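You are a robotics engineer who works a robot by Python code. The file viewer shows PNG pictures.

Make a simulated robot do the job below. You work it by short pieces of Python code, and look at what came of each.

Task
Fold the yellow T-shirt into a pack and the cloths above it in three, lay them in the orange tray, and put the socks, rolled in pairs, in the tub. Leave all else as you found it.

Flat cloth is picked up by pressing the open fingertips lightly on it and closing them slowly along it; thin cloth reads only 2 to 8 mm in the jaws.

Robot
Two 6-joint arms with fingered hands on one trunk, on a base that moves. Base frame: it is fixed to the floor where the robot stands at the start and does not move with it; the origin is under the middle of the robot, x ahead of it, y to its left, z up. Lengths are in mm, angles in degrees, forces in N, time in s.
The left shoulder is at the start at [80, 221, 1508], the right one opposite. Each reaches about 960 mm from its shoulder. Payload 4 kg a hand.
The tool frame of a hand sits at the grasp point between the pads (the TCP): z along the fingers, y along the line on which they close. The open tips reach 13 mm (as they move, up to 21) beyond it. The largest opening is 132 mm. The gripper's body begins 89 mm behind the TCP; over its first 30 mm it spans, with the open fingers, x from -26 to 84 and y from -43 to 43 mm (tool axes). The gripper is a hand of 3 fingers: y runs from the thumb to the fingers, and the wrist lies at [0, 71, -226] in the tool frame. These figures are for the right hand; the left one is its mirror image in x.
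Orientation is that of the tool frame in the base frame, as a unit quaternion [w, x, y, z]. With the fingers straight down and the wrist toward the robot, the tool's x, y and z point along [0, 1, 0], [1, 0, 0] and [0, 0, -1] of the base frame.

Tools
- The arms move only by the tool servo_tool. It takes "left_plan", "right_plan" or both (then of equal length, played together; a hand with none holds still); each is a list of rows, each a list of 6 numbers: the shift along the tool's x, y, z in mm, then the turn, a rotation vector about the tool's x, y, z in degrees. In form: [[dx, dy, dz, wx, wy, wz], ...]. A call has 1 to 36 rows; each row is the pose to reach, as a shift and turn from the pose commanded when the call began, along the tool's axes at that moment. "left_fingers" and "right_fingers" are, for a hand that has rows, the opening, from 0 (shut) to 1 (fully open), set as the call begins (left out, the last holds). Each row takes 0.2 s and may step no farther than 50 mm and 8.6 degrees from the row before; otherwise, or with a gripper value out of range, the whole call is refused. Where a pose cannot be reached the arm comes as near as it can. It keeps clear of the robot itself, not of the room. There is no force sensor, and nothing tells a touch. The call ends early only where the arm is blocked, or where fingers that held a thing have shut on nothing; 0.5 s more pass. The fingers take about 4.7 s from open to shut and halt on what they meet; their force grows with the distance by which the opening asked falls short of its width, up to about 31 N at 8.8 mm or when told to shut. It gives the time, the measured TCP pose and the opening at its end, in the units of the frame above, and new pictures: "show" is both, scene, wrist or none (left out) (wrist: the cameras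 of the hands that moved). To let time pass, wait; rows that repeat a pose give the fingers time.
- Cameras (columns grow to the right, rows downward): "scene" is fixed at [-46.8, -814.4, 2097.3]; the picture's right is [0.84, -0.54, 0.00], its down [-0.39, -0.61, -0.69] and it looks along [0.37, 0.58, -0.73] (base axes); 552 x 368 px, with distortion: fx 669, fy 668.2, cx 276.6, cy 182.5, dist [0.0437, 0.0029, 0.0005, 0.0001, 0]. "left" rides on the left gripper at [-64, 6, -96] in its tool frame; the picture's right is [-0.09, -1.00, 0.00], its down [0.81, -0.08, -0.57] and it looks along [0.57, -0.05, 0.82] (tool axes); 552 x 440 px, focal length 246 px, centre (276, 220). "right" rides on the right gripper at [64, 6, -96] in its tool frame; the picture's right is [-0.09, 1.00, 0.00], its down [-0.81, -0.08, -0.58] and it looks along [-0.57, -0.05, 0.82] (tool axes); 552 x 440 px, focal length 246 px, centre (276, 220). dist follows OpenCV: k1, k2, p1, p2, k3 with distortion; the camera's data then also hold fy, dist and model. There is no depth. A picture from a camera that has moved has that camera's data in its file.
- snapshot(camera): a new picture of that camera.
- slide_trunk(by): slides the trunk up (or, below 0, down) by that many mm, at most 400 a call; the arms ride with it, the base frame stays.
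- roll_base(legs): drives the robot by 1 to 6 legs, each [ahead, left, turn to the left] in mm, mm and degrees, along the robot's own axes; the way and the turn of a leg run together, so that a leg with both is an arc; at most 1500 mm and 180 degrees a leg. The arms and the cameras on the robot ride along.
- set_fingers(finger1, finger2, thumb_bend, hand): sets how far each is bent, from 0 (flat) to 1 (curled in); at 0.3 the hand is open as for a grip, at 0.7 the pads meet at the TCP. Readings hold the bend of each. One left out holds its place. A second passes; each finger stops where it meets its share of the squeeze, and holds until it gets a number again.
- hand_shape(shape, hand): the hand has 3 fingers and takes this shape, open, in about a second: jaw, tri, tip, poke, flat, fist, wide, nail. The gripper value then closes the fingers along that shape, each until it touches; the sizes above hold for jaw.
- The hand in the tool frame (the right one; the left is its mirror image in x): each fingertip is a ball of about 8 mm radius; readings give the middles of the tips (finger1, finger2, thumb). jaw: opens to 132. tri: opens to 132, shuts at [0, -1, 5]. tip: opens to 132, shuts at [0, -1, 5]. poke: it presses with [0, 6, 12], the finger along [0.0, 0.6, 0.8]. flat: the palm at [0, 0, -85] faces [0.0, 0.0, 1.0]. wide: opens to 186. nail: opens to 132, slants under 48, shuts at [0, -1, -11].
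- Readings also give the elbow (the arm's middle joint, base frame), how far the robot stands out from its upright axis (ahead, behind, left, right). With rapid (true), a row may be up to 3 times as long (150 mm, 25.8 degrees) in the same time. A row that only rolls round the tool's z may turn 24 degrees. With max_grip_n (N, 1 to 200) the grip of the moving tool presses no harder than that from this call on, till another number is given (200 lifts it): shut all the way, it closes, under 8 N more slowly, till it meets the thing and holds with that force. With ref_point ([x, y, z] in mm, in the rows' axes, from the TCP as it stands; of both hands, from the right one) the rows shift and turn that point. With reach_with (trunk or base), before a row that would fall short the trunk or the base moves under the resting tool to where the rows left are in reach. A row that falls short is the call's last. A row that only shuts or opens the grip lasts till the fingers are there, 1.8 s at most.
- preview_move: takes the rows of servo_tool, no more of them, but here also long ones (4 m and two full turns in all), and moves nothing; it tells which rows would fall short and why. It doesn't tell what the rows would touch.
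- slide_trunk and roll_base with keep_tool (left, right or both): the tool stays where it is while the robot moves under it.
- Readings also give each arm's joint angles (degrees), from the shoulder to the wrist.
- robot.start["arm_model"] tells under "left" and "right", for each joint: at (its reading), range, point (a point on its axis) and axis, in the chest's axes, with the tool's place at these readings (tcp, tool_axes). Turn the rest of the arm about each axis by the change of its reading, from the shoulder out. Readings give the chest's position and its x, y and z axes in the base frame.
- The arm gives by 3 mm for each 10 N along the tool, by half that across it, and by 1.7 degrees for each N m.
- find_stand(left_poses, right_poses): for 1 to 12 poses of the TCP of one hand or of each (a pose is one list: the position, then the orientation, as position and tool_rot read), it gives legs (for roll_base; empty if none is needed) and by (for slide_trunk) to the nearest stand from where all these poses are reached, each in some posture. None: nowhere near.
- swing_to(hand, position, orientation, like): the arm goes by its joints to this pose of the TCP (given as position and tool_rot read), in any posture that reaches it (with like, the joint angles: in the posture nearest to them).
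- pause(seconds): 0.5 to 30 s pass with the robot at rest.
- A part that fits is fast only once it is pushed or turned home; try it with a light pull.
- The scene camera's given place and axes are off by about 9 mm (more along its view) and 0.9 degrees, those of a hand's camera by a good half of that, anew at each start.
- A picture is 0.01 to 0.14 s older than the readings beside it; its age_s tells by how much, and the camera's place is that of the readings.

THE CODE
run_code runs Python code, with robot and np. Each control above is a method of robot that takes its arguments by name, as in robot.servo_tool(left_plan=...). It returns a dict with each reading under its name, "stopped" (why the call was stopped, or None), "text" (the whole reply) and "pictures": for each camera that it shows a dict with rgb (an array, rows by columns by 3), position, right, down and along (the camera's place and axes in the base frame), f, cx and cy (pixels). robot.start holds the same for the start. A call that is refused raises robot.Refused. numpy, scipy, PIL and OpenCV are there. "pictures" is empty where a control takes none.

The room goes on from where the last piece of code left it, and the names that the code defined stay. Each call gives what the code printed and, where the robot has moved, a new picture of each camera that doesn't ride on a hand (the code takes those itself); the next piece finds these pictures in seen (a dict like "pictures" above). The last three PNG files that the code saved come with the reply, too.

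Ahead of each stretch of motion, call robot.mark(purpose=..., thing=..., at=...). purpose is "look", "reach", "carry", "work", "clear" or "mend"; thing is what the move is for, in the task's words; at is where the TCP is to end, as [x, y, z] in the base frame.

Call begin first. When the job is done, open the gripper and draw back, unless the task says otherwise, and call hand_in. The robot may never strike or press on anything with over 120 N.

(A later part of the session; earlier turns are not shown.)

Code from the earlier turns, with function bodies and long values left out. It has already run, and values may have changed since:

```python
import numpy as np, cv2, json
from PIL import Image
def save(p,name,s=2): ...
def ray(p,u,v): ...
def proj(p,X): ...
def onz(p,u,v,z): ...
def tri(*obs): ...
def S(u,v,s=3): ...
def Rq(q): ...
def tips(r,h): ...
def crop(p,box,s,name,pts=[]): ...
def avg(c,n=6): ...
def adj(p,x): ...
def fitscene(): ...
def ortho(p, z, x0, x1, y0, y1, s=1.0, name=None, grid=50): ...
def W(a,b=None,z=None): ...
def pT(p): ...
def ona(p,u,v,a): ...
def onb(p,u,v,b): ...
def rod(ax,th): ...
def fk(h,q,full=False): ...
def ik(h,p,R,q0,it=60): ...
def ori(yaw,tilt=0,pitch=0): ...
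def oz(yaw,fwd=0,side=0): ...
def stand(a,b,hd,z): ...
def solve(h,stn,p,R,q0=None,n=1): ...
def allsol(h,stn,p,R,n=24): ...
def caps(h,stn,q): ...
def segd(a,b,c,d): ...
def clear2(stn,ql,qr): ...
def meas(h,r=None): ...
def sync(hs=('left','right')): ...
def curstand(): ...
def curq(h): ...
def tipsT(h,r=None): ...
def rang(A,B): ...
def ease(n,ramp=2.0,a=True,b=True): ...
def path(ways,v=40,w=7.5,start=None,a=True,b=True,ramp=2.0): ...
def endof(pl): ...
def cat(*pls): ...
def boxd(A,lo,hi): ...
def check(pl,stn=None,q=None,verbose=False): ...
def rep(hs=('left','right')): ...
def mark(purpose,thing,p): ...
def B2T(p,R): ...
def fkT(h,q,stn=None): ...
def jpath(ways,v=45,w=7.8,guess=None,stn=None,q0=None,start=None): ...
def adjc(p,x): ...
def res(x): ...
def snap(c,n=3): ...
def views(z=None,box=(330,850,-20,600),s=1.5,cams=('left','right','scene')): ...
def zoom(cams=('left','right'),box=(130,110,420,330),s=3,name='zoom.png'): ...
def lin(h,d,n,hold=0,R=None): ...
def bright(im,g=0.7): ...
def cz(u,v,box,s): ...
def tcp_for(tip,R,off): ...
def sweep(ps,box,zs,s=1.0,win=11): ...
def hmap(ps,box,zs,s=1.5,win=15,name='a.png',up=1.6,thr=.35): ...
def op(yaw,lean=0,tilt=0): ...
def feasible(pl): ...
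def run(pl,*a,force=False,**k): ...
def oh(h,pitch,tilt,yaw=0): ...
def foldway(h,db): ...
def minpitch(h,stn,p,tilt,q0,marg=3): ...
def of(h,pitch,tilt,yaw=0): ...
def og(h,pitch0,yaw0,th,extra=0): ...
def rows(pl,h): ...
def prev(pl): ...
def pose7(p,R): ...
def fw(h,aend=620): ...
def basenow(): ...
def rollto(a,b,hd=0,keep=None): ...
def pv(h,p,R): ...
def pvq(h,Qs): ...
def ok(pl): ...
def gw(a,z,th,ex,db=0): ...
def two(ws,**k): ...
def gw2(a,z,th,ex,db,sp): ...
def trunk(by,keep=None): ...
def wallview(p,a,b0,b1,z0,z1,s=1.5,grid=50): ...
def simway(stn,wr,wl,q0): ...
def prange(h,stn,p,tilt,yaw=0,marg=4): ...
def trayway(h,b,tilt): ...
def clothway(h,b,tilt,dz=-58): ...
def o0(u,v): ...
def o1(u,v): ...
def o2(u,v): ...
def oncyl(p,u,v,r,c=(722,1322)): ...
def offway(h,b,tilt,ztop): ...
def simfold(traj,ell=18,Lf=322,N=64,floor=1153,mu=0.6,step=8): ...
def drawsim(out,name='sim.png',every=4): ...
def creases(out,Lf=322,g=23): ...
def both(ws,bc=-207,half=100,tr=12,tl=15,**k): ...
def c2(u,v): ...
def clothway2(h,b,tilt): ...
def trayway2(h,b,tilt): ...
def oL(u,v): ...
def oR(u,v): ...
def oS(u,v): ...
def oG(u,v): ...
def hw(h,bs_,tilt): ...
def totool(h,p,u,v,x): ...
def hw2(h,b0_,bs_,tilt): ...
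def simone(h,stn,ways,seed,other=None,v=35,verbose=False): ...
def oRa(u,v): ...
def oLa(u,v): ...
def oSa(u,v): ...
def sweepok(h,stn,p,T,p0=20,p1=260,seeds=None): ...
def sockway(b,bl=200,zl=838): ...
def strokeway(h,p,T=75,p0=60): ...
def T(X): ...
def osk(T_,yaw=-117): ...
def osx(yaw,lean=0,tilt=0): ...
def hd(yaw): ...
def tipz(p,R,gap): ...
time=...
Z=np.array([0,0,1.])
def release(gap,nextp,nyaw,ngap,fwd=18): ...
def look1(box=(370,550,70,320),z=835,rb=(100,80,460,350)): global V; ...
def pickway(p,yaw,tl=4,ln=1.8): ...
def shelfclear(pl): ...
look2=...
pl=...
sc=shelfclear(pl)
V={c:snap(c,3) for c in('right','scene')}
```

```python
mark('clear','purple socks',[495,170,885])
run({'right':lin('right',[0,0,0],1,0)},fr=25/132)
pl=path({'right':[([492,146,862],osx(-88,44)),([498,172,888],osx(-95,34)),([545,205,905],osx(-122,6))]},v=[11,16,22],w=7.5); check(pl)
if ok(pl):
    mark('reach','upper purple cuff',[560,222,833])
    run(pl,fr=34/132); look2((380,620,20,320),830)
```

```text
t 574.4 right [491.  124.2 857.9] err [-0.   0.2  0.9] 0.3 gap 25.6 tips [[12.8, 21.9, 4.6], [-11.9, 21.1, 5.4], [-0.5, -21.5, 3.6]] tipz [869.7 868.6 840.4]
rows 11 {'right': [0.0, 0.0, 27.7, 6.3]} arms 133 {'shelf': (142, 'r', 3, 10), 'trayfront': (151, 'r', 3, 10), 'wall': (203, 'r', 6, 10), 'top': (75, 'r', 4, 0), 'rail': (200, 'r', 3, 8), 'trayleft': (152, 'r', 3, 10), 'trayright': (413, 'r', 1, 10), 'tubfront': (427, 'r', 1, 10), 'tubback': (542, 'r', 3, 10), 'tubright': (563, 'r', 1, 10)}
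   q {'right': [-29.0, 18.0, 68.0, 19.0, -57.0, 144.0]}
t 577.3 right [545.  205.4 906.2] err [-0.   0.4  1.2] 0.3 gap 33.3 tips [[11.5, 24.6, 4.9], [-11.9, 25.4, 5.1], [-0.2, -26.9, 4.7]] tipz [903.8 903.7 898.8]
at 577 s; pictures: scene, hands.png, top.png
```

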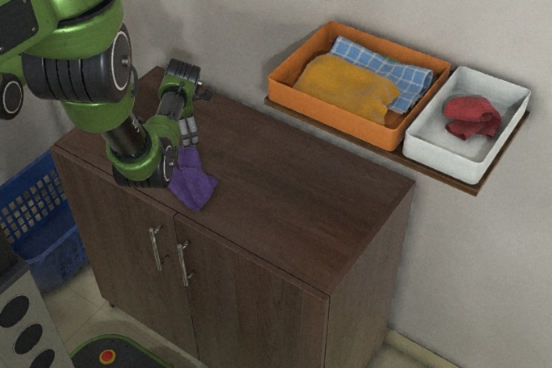

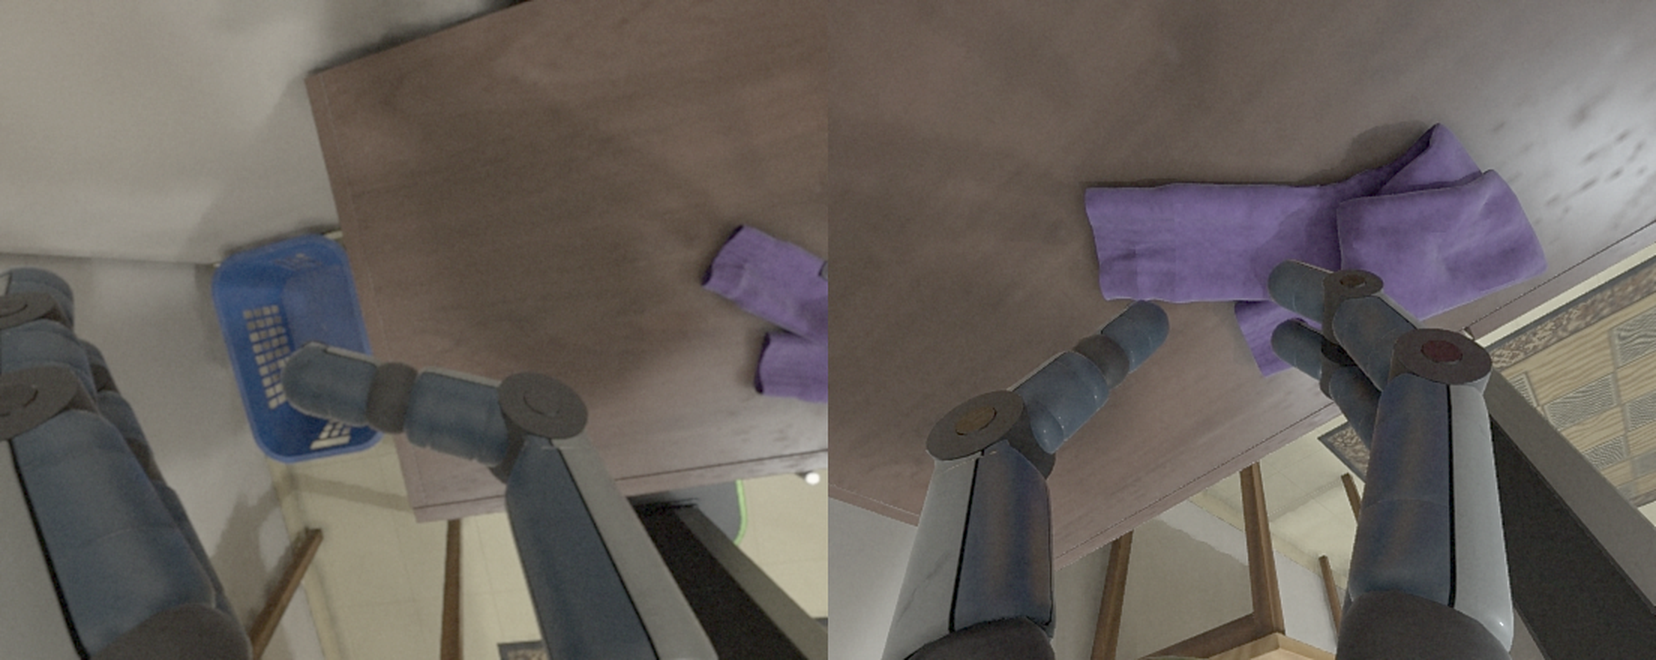

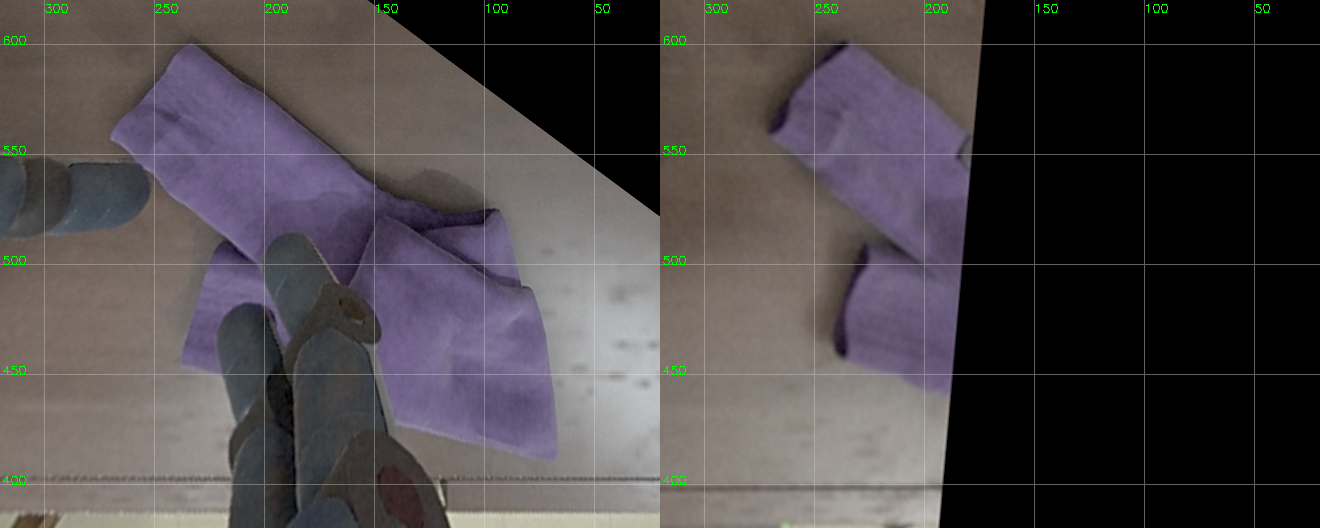

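```python
Y=-131; d=hd(Y); G=np.array([554,222,832.7])
pl=path({'right':[(G+22*Z,osx(Y,2)),(G+7*Z,osx(Y,1.3)),(G,osx(Y,1.2))]},v=[20,10,5]); check(pl)
if ok(pl):
    run(pl,fr=35/132)
    run({'right':lin('right',[0,0,0],1,0)},fr=0,max_grip_n=200)
    look1((400,620,50,300),z=830)
```

```text
rows 7 {'right': [0.0, 0.0, 20.8, 6.4]} arms 190 {'shelf': (144, 'r', 3, 0), 'trayfront': (155, 'r', 3, 0), 'wall': (203, 'r', 6, 0), 'top': (83, 'r', 4, 6), 'rail': (212, 'r', 3, 0), 'trayleft': (156, 'r', 3, 0), 'trayright': (414, 'r', 1, 0), 'tubfront': (428, 'r', 1, 0), 'tubback': (545, 'r', 3, 0), 'tubright': (564, 'r', 1, 0)}
   q {'right': [-30.0, 22.0, 48.0, 21.0, -35.0, 147.0]}
t 579.0 right [554.8 222.8 835.9] err [0.8 0.8 3.2] 0.3 gap 33.9 tips [[11.5, 24.6, 4.9], [-11.9, 25.4, 5.1], [0.8, -26.1, 3.3]] tipz [831.5 831.2 832.1]
t 581.2 right [555.2 222.8 836. ] err [1.2 0.8 3.3] 0.3 gap 0.0 tips [[11.6, 4.4, 6.2], [-12.2, 4.4, 4.6], [-0.3, -8.0, 4.2]] tipz [829.9 831.4 831.7]
at 581 s; pictures: scene, c.png
```

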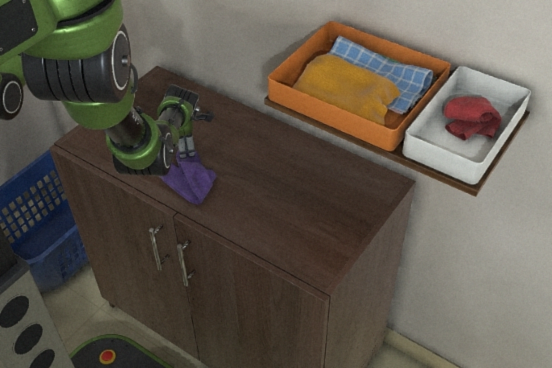

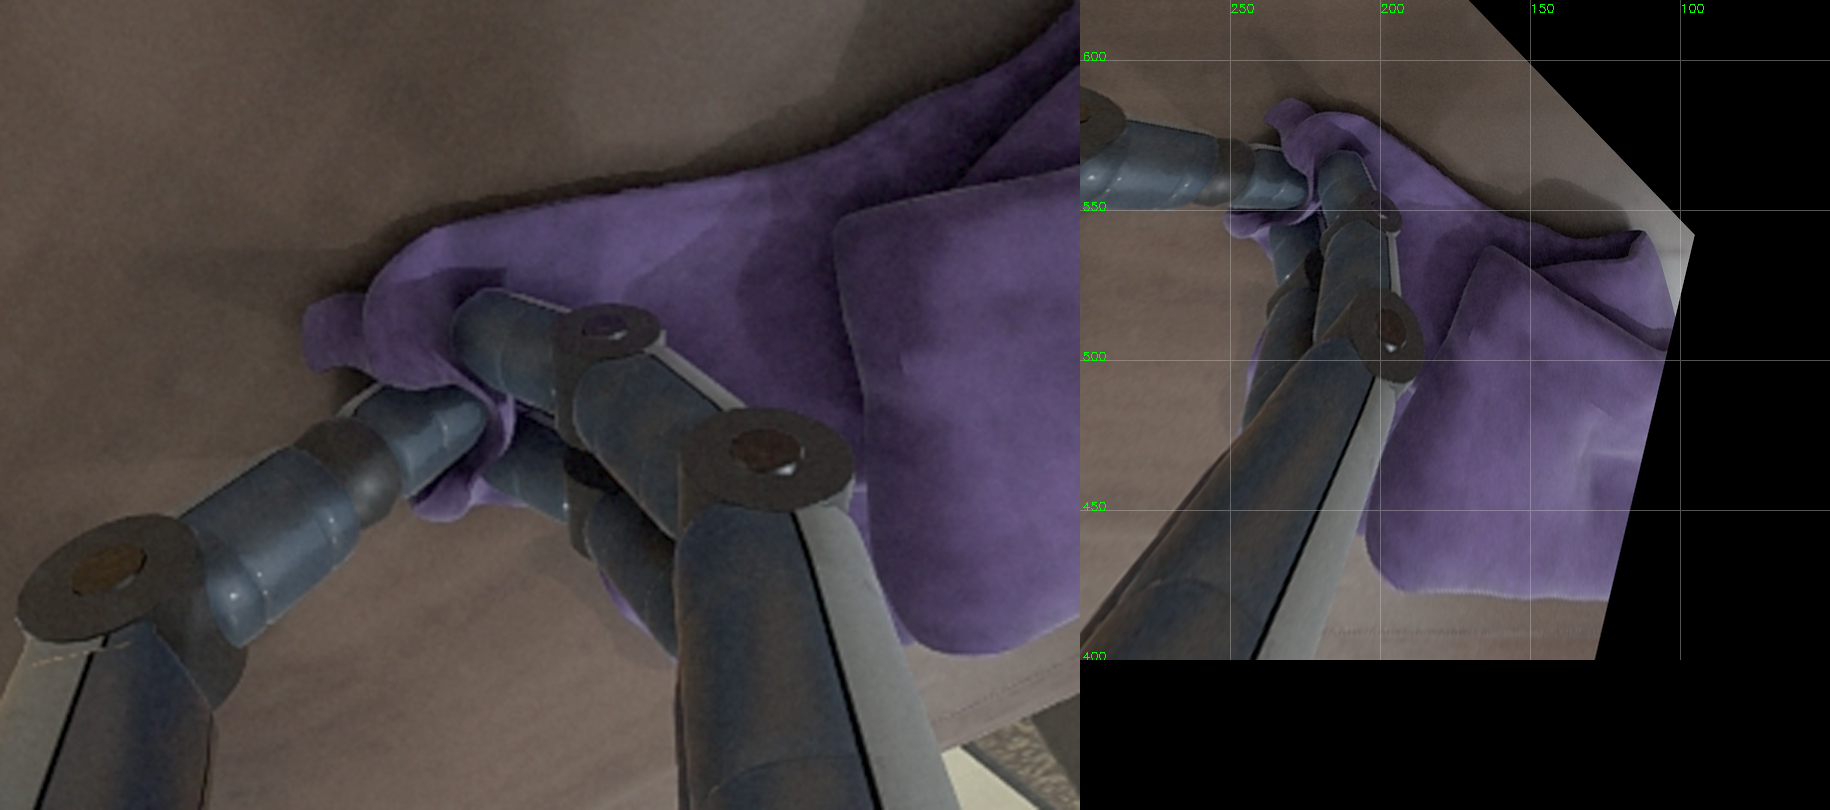

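```python
pl=path({'right':[([549,214,856],osx(-130,6)),([522,222,866],osx(-112,10)),([500,236,850],osx(-98,4))]},v=[12,14,12],w=6); check(pl)
if ok(pl):
    mark('work','purple socks',pl['right'][-1][0])
    run(pl); look2((380,620,50,320),830)
    Image.fromarray(bright(crop(V['scene'],(135,130,235,220),9,'c.png'),.55)).save('c.png')
```

```text
rows 9 {'right': [0.0, 0.0, 20.4, 7.5]} arms 179 {'shelf': (158, 'r', 3, 1), 'trayfront': (173, 'r', 2, 1), 'wall': (203, 'r', 6, 1), 'top': (88, 'r', 4, 0), 'rail': (235, 'r', 3, 3), 'trayleft': (174, 'r', 3, 1), 'trayright': (418, 'r', 1, 0), 'tubfront': (432, 'r', 1, 1), 'tubback': (556, 'r', 3, 1), 'tubright': (567, 'r', 1, 1)}
   q {'right': [-32.0, 18.0, 58.0, 33.0, -56.0, 116.0]}
t 583.8 right [499.8 236.1 851.4] err [-0.2  0.1  1.4] 0.3 gap 0.0 tips [[11.6, 4.4, 6.2], [-12.2, 4.4, 4.6], [-0.3, -8.0, 4.2]] tipz [845.5 847.1 846.6]
at 584 s; pictures: scene, hands.png, top.png, c.png
```

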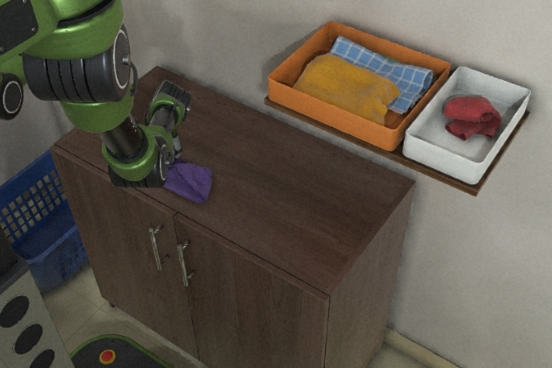

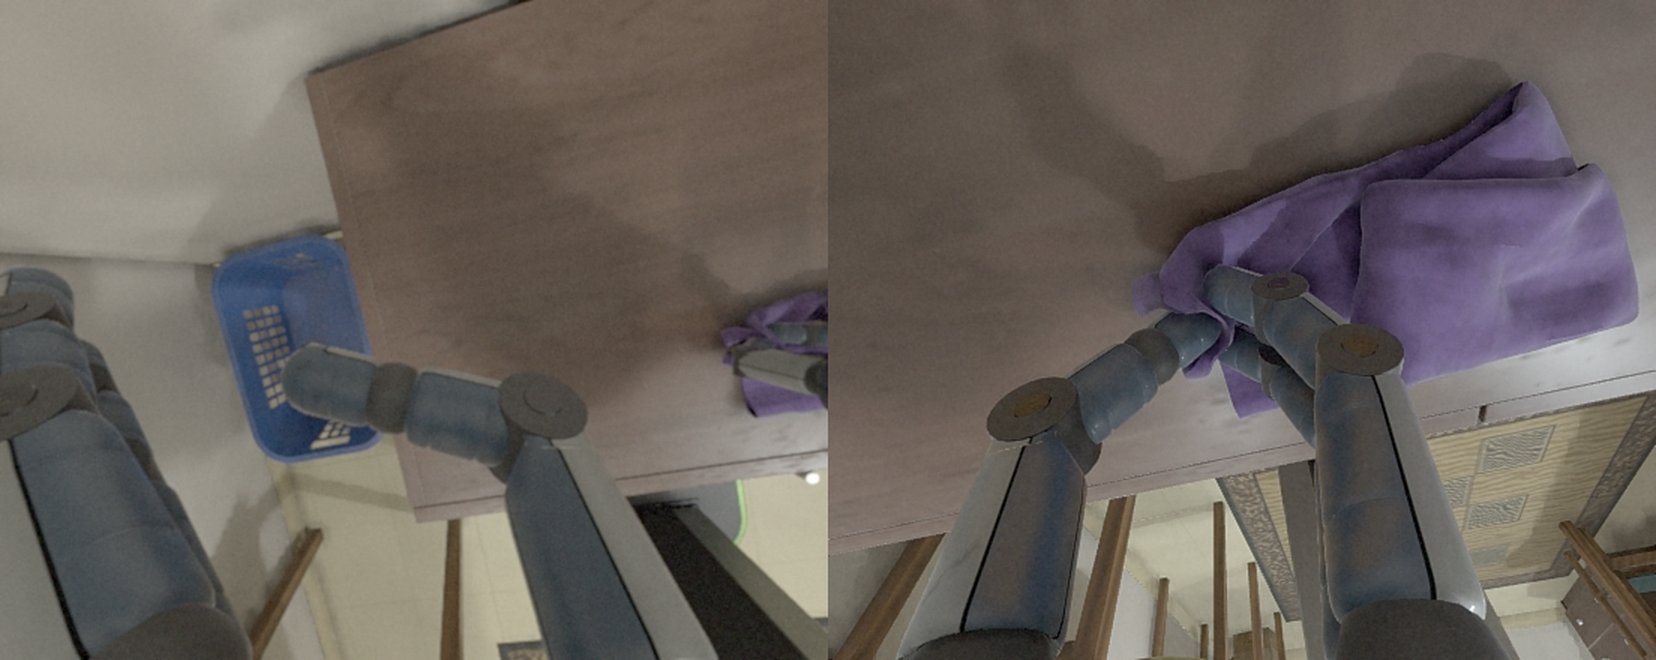

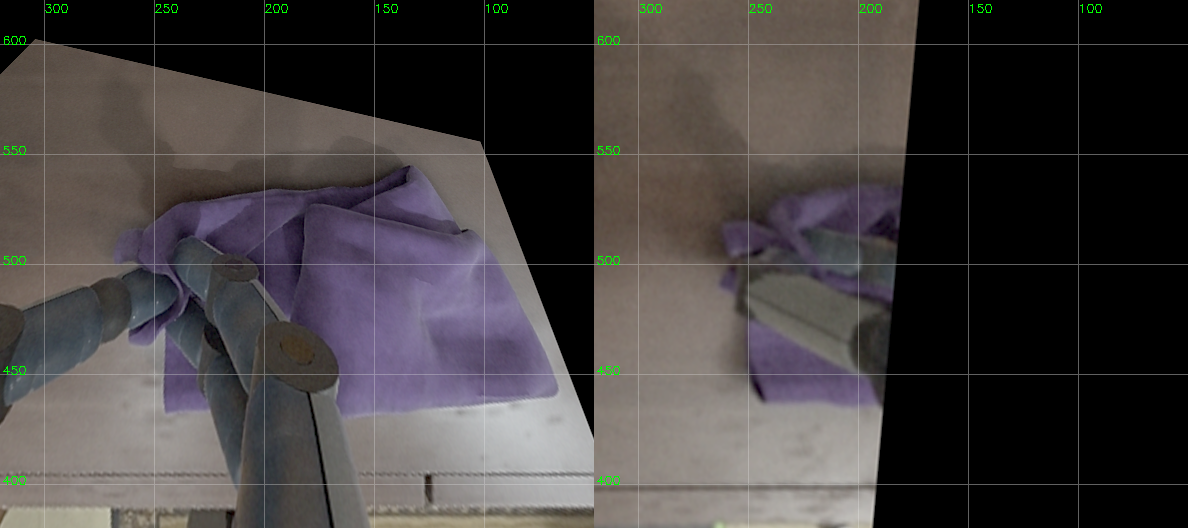

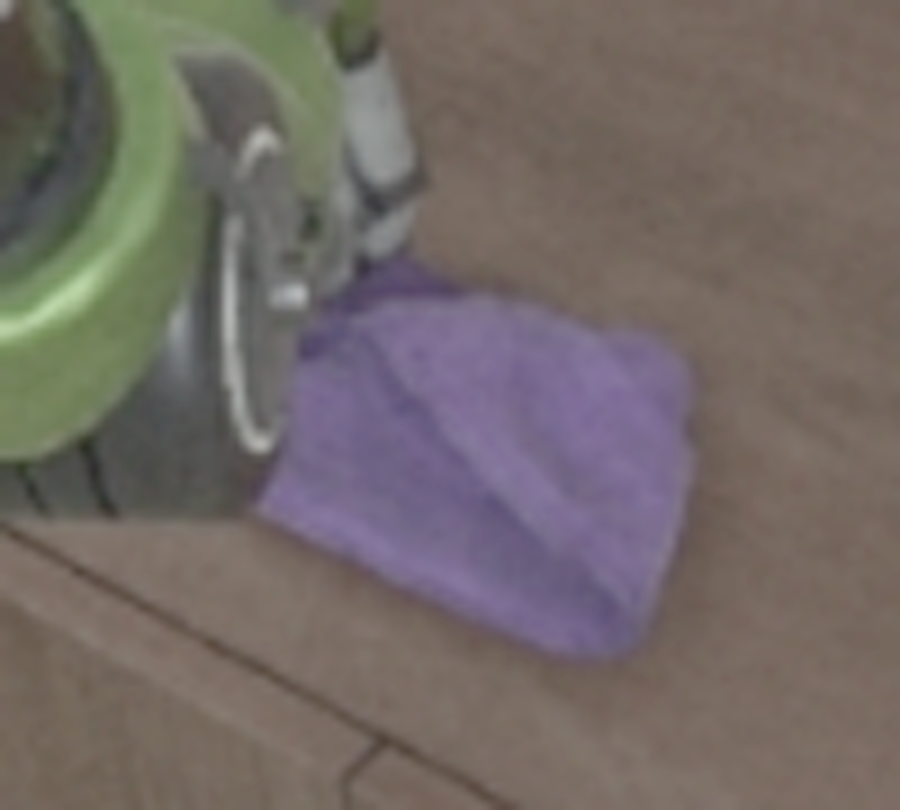

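```python
pl=path({'right':[([480,236,849],osx(-92,3)),([474,236,838.5],osx(-90,1.2))]},v=[9,7],w=5); check(pl)
if ok(pl):
    run(pl)
    mark('clear','purple socks',[485,165,905])
    run({'right':lin('right',[0,0,0],1,0)},fr=32/132)
    pl=path({'right':[([474,238,868],osx(-90,3)),([485,175,905],osx(-88,8))]},v=[14,22]); check(pl)
    run(pl,fr=36/132); look1((380,600,30,300),z=835)
    Image.fromarray(bright(crop(V['scene'],(135,130,235,220),9,'c2.png'),.55)).save('c2.png')
```

```text
rows 6 {'right': [0.0, 0.0, 55.8, 2.2]} arms 193 {'shelf': (172, 'r', 3, 5), 'trayfront': (188, 'r', 3, 0), 'wall': (244, 'r', 6, 0), 'top': (88, 'r', 4, 5), 'rail': (264, 'r', 3, 0), 'trayleft': (189, 'r', 3, 0), 'trayright': (429, 'r', 1, 5), 'tubfront': (442, 'r', 1, 5), 'tubback': (579, 'r', 3, 0), 'tubright': (573, 'r', 1, 5)}
   q {'right': [-32.0, 15.0, 60.0, 39.0, -58.0, 106.0]}
t 585.4 right [474.5 236.1 839.7] err [0.5 0.1 1.2] 0.1 gap 0.0 tips [[11.6, 4.4, 6.2], [-12.2, 4.4, 4.6], [-0.3, -8.0, 4.2]] tipz [833.6 835.2 835.3]
t 586.9 right [474.3 236.1 839.4] err [0.3 0.1 0.9] 0.1 gap 27.8 tips [[12.6, 18.3, 3.7], [-13.0, 19.3, 4.0], [0.1, -18.4, 2.1]] tipz [836.  835.8 836.9]
rows 7 {'right': [0.0, 0.0, 39.2, 3.9]} arms 194 {'shelf': (121, 'r', 3, 6), 'trayfront': (132, 'r', 3, 6), 'wall': (255, 'r', 6, 6), 'top': (94, 'r', 4, 0), 'rail': (230, 'r', 3, 6), 'trayleft': (133, 'r', 3, 6), 'trayright': (412, 'r', 1, 6), 'tubfront': (425, 'r', 1, 6), 'tubback': (537, 'r', 3, 6), 'tubright': (559, 'r', 1, 6)}
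   q {'right': [-28.0, 11.0, 78.0, 30.0, -76.0, 111.0]}
t 589.0 right [484.4 174.5 906. ] err [-0.6 -0.5  1. ] 0.1 gap 35.8 tips [[13.1, 26.2, 4.7], [-11.5, 25.6, 5.0], [0.7, -26.8, 3.7]] tipz [905.  904.6 898.6]
at 589 s; pictures: scene, c.png, c2.png
```

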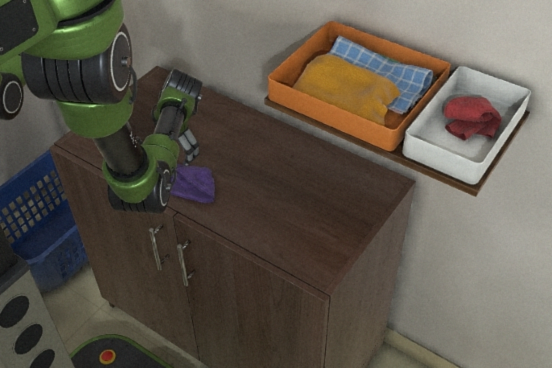

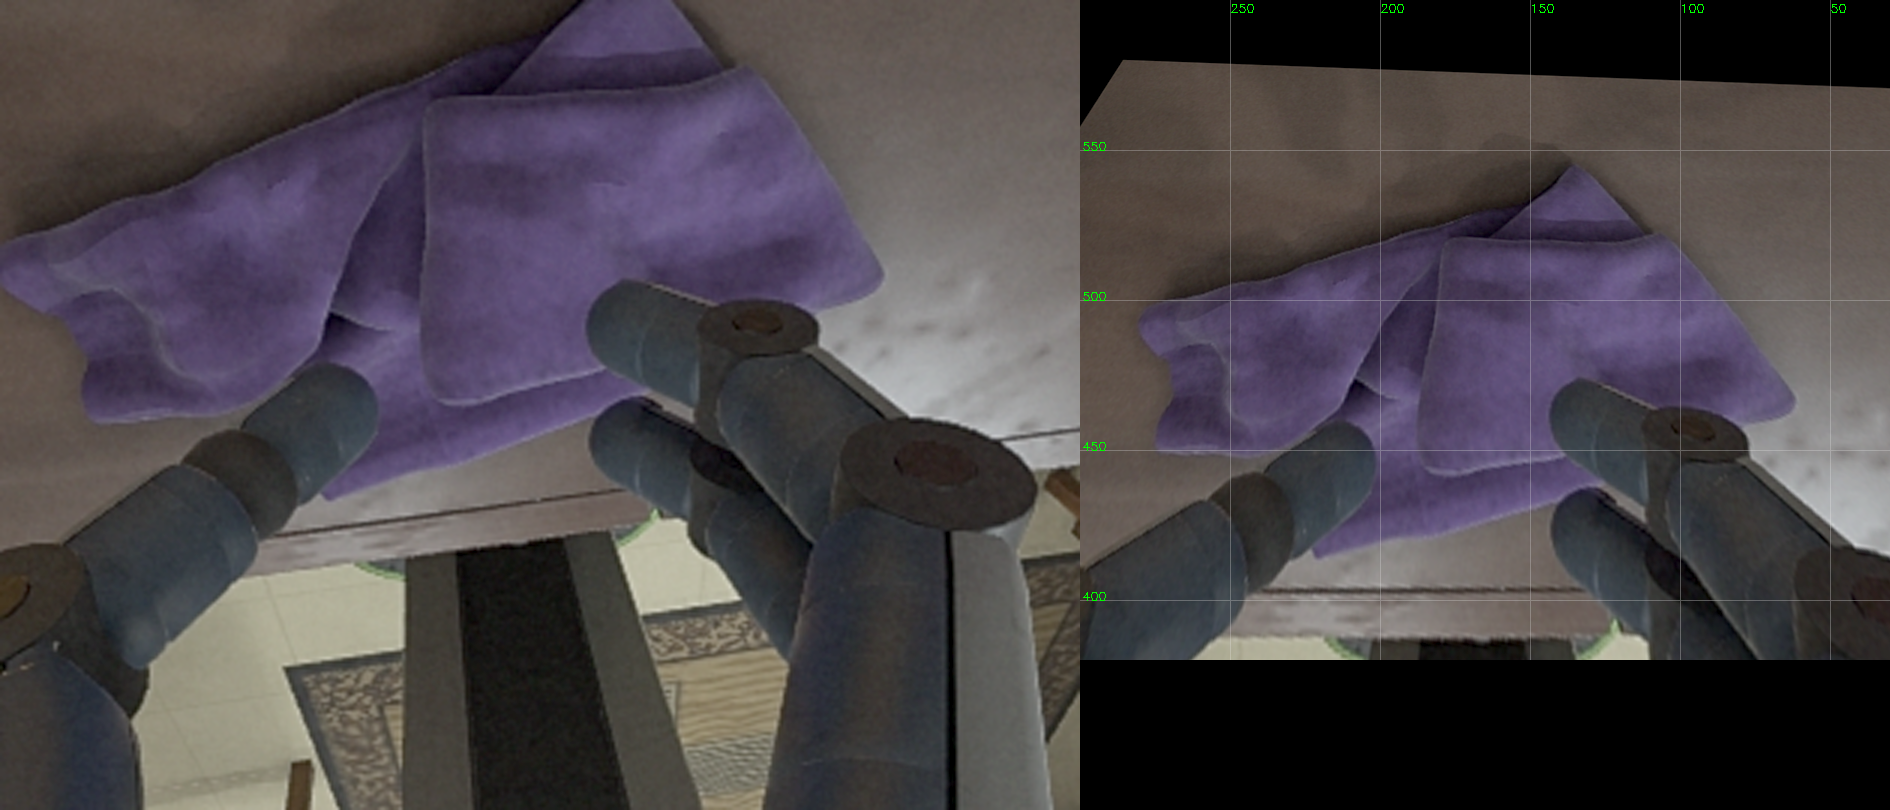

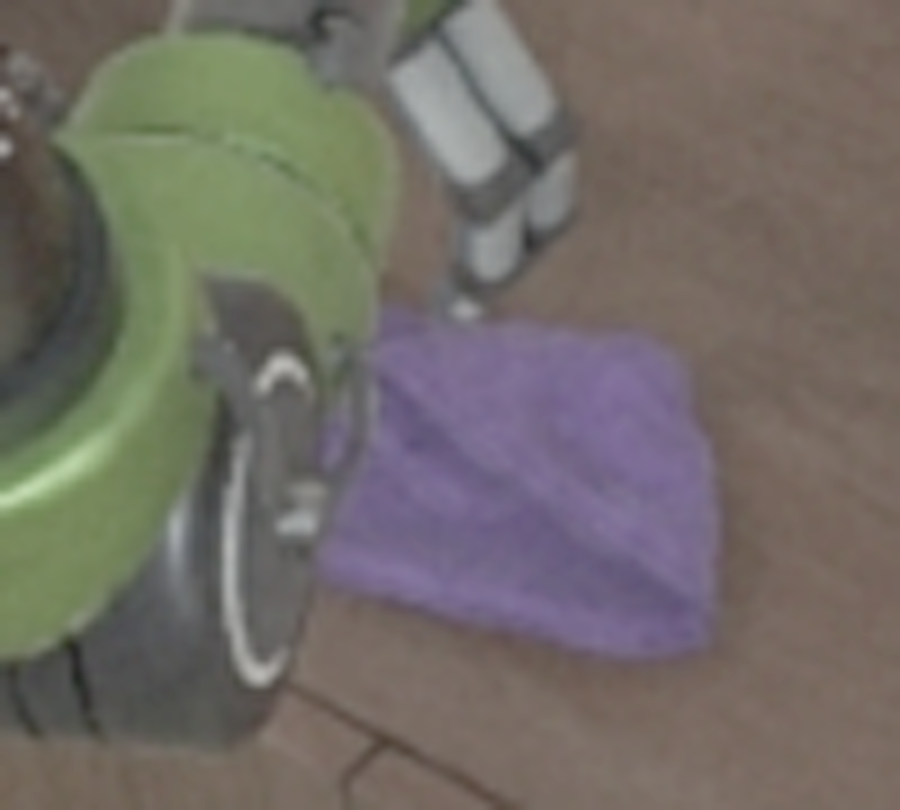

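```python
Y=-81; d=hd(Y); G=np.array([480,244,833.4])
mark('mend','purple socks',G)
pl=path({'right':[(G+30*Z,osx(Y,3)),(G+9*Z,osx(Y,2))]},v=[20,10]); check(pl)
if ok(pl):
    run(pl,fr=30/132)
    p=snap('right'); Image.fromarray(bright(crop(p,(130,90,460,350),3,'c.png',proj(p,tipz(G,osx(Y,2),30)-[0,0,5])),.6)).save('c.png')
```

```text
rows 8 {'right': [0.0, 0.0, 40.1, 4.3]} arms 189 {'shelf': (129, 'r', 3, 0), 'trayfront': (140, 'r', 3, 0), 'wall': (256, 'r', 6, 0), 'top': (92, 'r', 4, 7), 'rail': (233, 'r', 3, 0), 'trayleft': (142, 'r', 3, 0), 'trayright': (415, 'r', 1, 0), 'tubfront': (428, 'r', 1, 0), 'tubback': (544, 'r', 3, 0), 'tubright': (562, 'r', 1, 0)}
   q {'right': [-32.0, 18.0, 56.0, 39.0, -63.0, 98.0]}
t 591.0 right [480.1 244.3 843.2] err [0.1 0.3 0.8] 0.1 gap 28.8 tips [[12.5, 23.4, 5.9], [-12.1, 23.1, 6.6], [-0.2, -23.9, 4.3]] tipz [838.1 837.4 838.1]
at 591 s; pictures: scene, c.png
```

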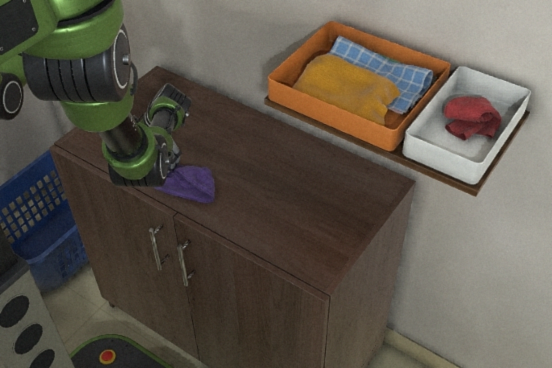

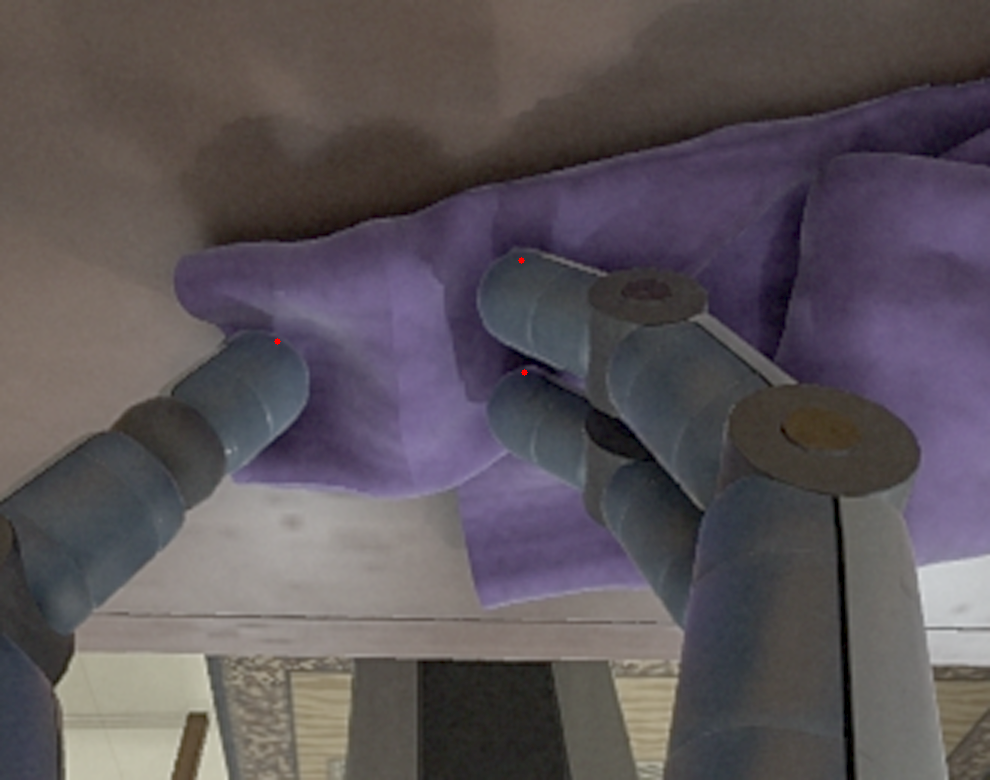

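```python
G=np.array([481,243,834])
run(path({'right':[(G,osx(Y,2))]},v=5))
run({'right':lin('right',[0,0,0],1,0)},fr=0,max_grip_n=200)
pl=path({'right':[([483,238,852],osx(Y,4)),([490,212,895],osx(Y,4))]},v=[10,18]); check(pl)
if ok(pl):
    run(pl); look1((380,600,30,300),z=830)
```

```text
t 592.0 right [481.1 243.8 836.6] err [0.1 0.8 2.6] 0.2 gap 29.1 tips [[12.5, 23.4, 5.9], [-12.1, 23.1, 6.6], [-0.2, -23.9, 4.3]] tipz [831.4 830.7 831.6]
t 594.1 right [481.9 243.3 836.3] err [0.9 0.3 2.3] 0.1 gap 0.0 tips [[11.3, 4.5, 6.3], [-12.4, 4.2, 4.8], [-0.1, -8.9, 3.7]] tipz [830.2 831.6 832.3]
rows 6 {'right': [0.0, 0.0, 40.6, 4.5]} arms 196 {'shelf': (141, 'r', 3, 5), 'trayfront': (153, 'r', 3, 5), 'wall': (251, 'r', 6, 5), 'top': (87, 'r', 4, 0), 'rail': (227, 'r', 3, 5), 'trayleft': (154, 'r', 3, 5), 'trayright': (416, 'r', 1, 5), 'tubfront': (429, 'r', 1, 5), 'tubback': (551, 'r', 3, 5), 'tubright': (564, 'r', 1, 5)}
   q {'right': [-29.0, 15.0, 71.0, 35.0, -74.0, 104.0]}
t 596.1 right [489.3 212.1 895.7] err [-0.7  0.1  0.7] 0.3 gap 0.0 tips [[11.3, 4.5, 6.3], [-12.4, 4.2, 4.8], [0.3, -8.3, 3.5]] tipz [889.8 891.1 891.7]
at 596 s; pictures: scene, c.png
```

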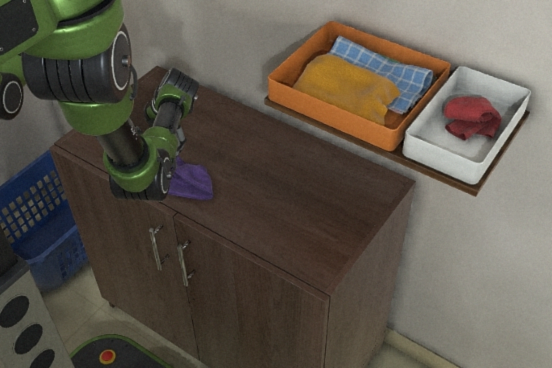

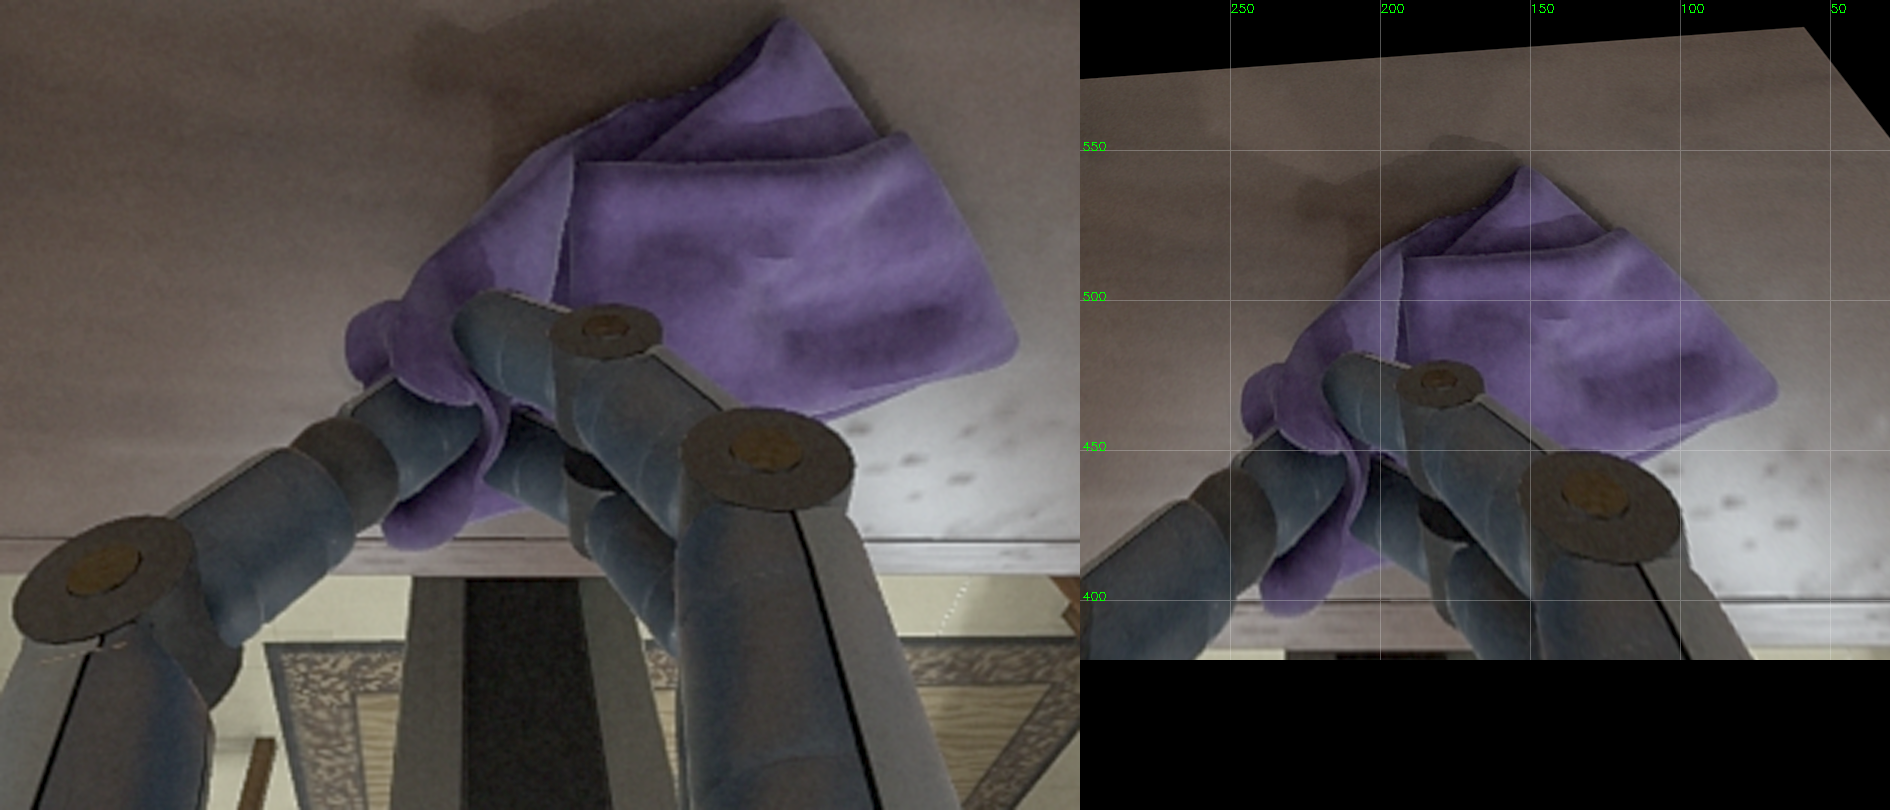

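```python
pl=path({'right':[([512,160,975],osx(-80,4,2)),([550,110,1075],osx(-78,6,8)),([570,90,1135],osx(-78,8,14))]},v=[22,24,18],w=5); check(pl); sc=shelfclear(pl); print(sc)
if sc>=5 and ok(pl):
    run(pl); time.sleep(1.2)
    V={c:snap(c,2) for c in('left','right','scene')}
    Image.fromarray(bright(np.hstack([V[c]['rgb'] for c in('left','right')]),.6)).resize((1656,660),Image.LANCZOS).save('hands.png')
    Image.fromarray(bright(crop(V['scene'],(130,40,290,230),5,'c.png'),.6)).save('c.png')
```

```text
rows 15 {'right': [0.0, 0.0, 7.4, 3.8]} arms 206 {'shelf': (87, 'r', 3, 6), 'trayfront': (68, 'r', 3, 8), 'wall': (199, 'r', 6, 14), 'top': (151, 'r', 4, 0), 'rail': (96, 'r', 6, 14), 'trayleft': (69, 'r', 3, 8), 'trayright': (349, 'r', 1, 14), 'tubfront': (363, 'r', 1, 14), 'tubback': (451, 'r', 3, 12), 'tubright': (502, 'r', 1, 14)}
   q {'right': [-14.0, 17.0, 108.0, 34.0, -108.0, 102.0]}
68
t 599.7 right [ 569.8   89.6 1135.8] err [-0.2 -0.4  0.8] 0.4 gap 0.0 tips [[11.3, 4.5, 6.3], [-12.4, 4.2, 4.8], [0.3, -8.3, 3.5]] tipz [1133.  1128.9 1131.3]
at 602 s; pictures: scene, hands.png, c.png
```

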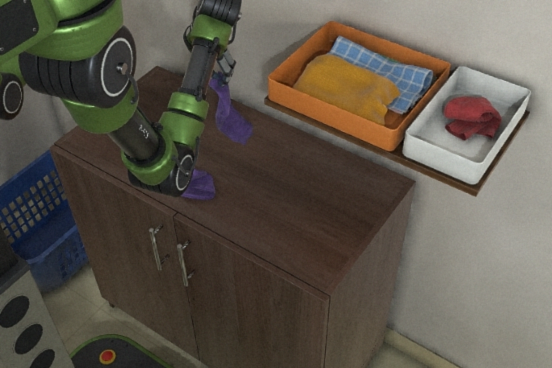

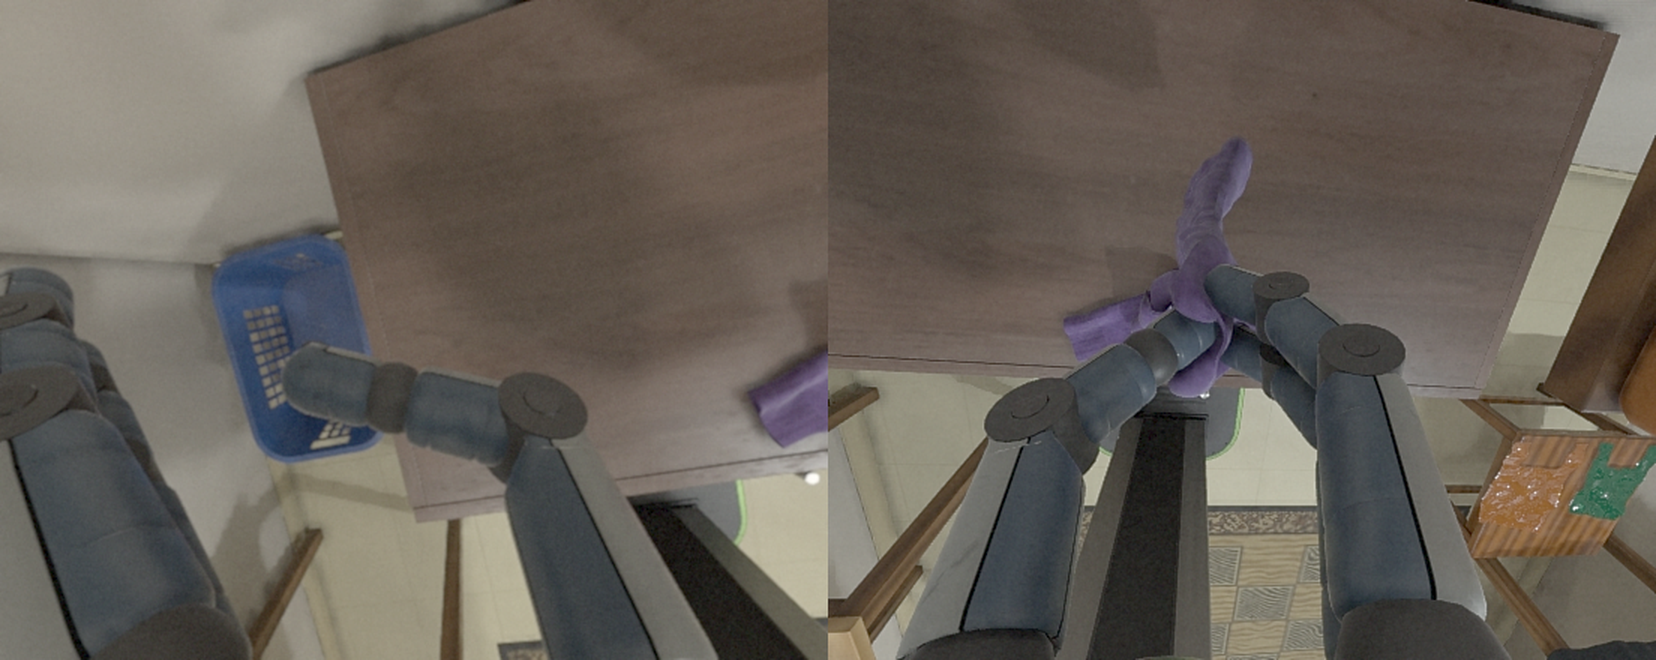

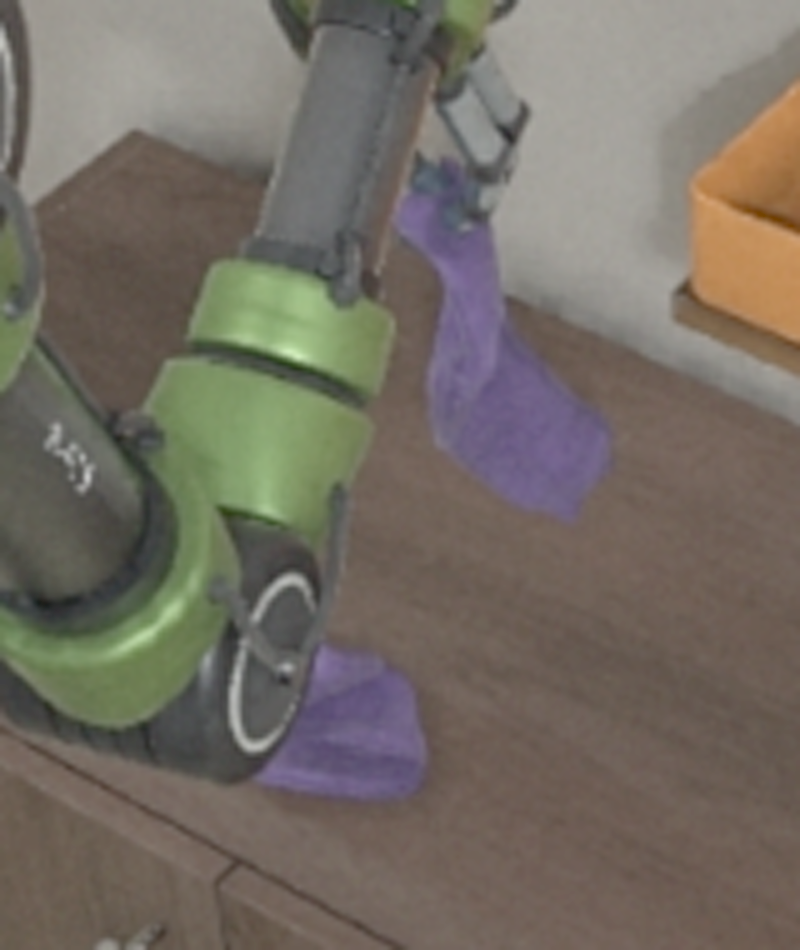

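```python
V={c:snap(c,4) for c in('left','right','scene')}
bs=(195,60,270,155); br=(140,80,310,280)
Image.fromarray(bright(crop(V['scene'],bs,9,'c.png'),.6)).save('c.png'); Image.fromarray(bright(crop(V['right'],br,5,'c2.png'),.6)).save('c2.png')
Image.fromarray(bright(np.hstack([ortho(V[c],826,370,600,20,280,2.2) for c in('right','left','scene')]),.6)).save('top.png')
```

```text
at 603 s; pictures: c.png, c2.png, top.png
```

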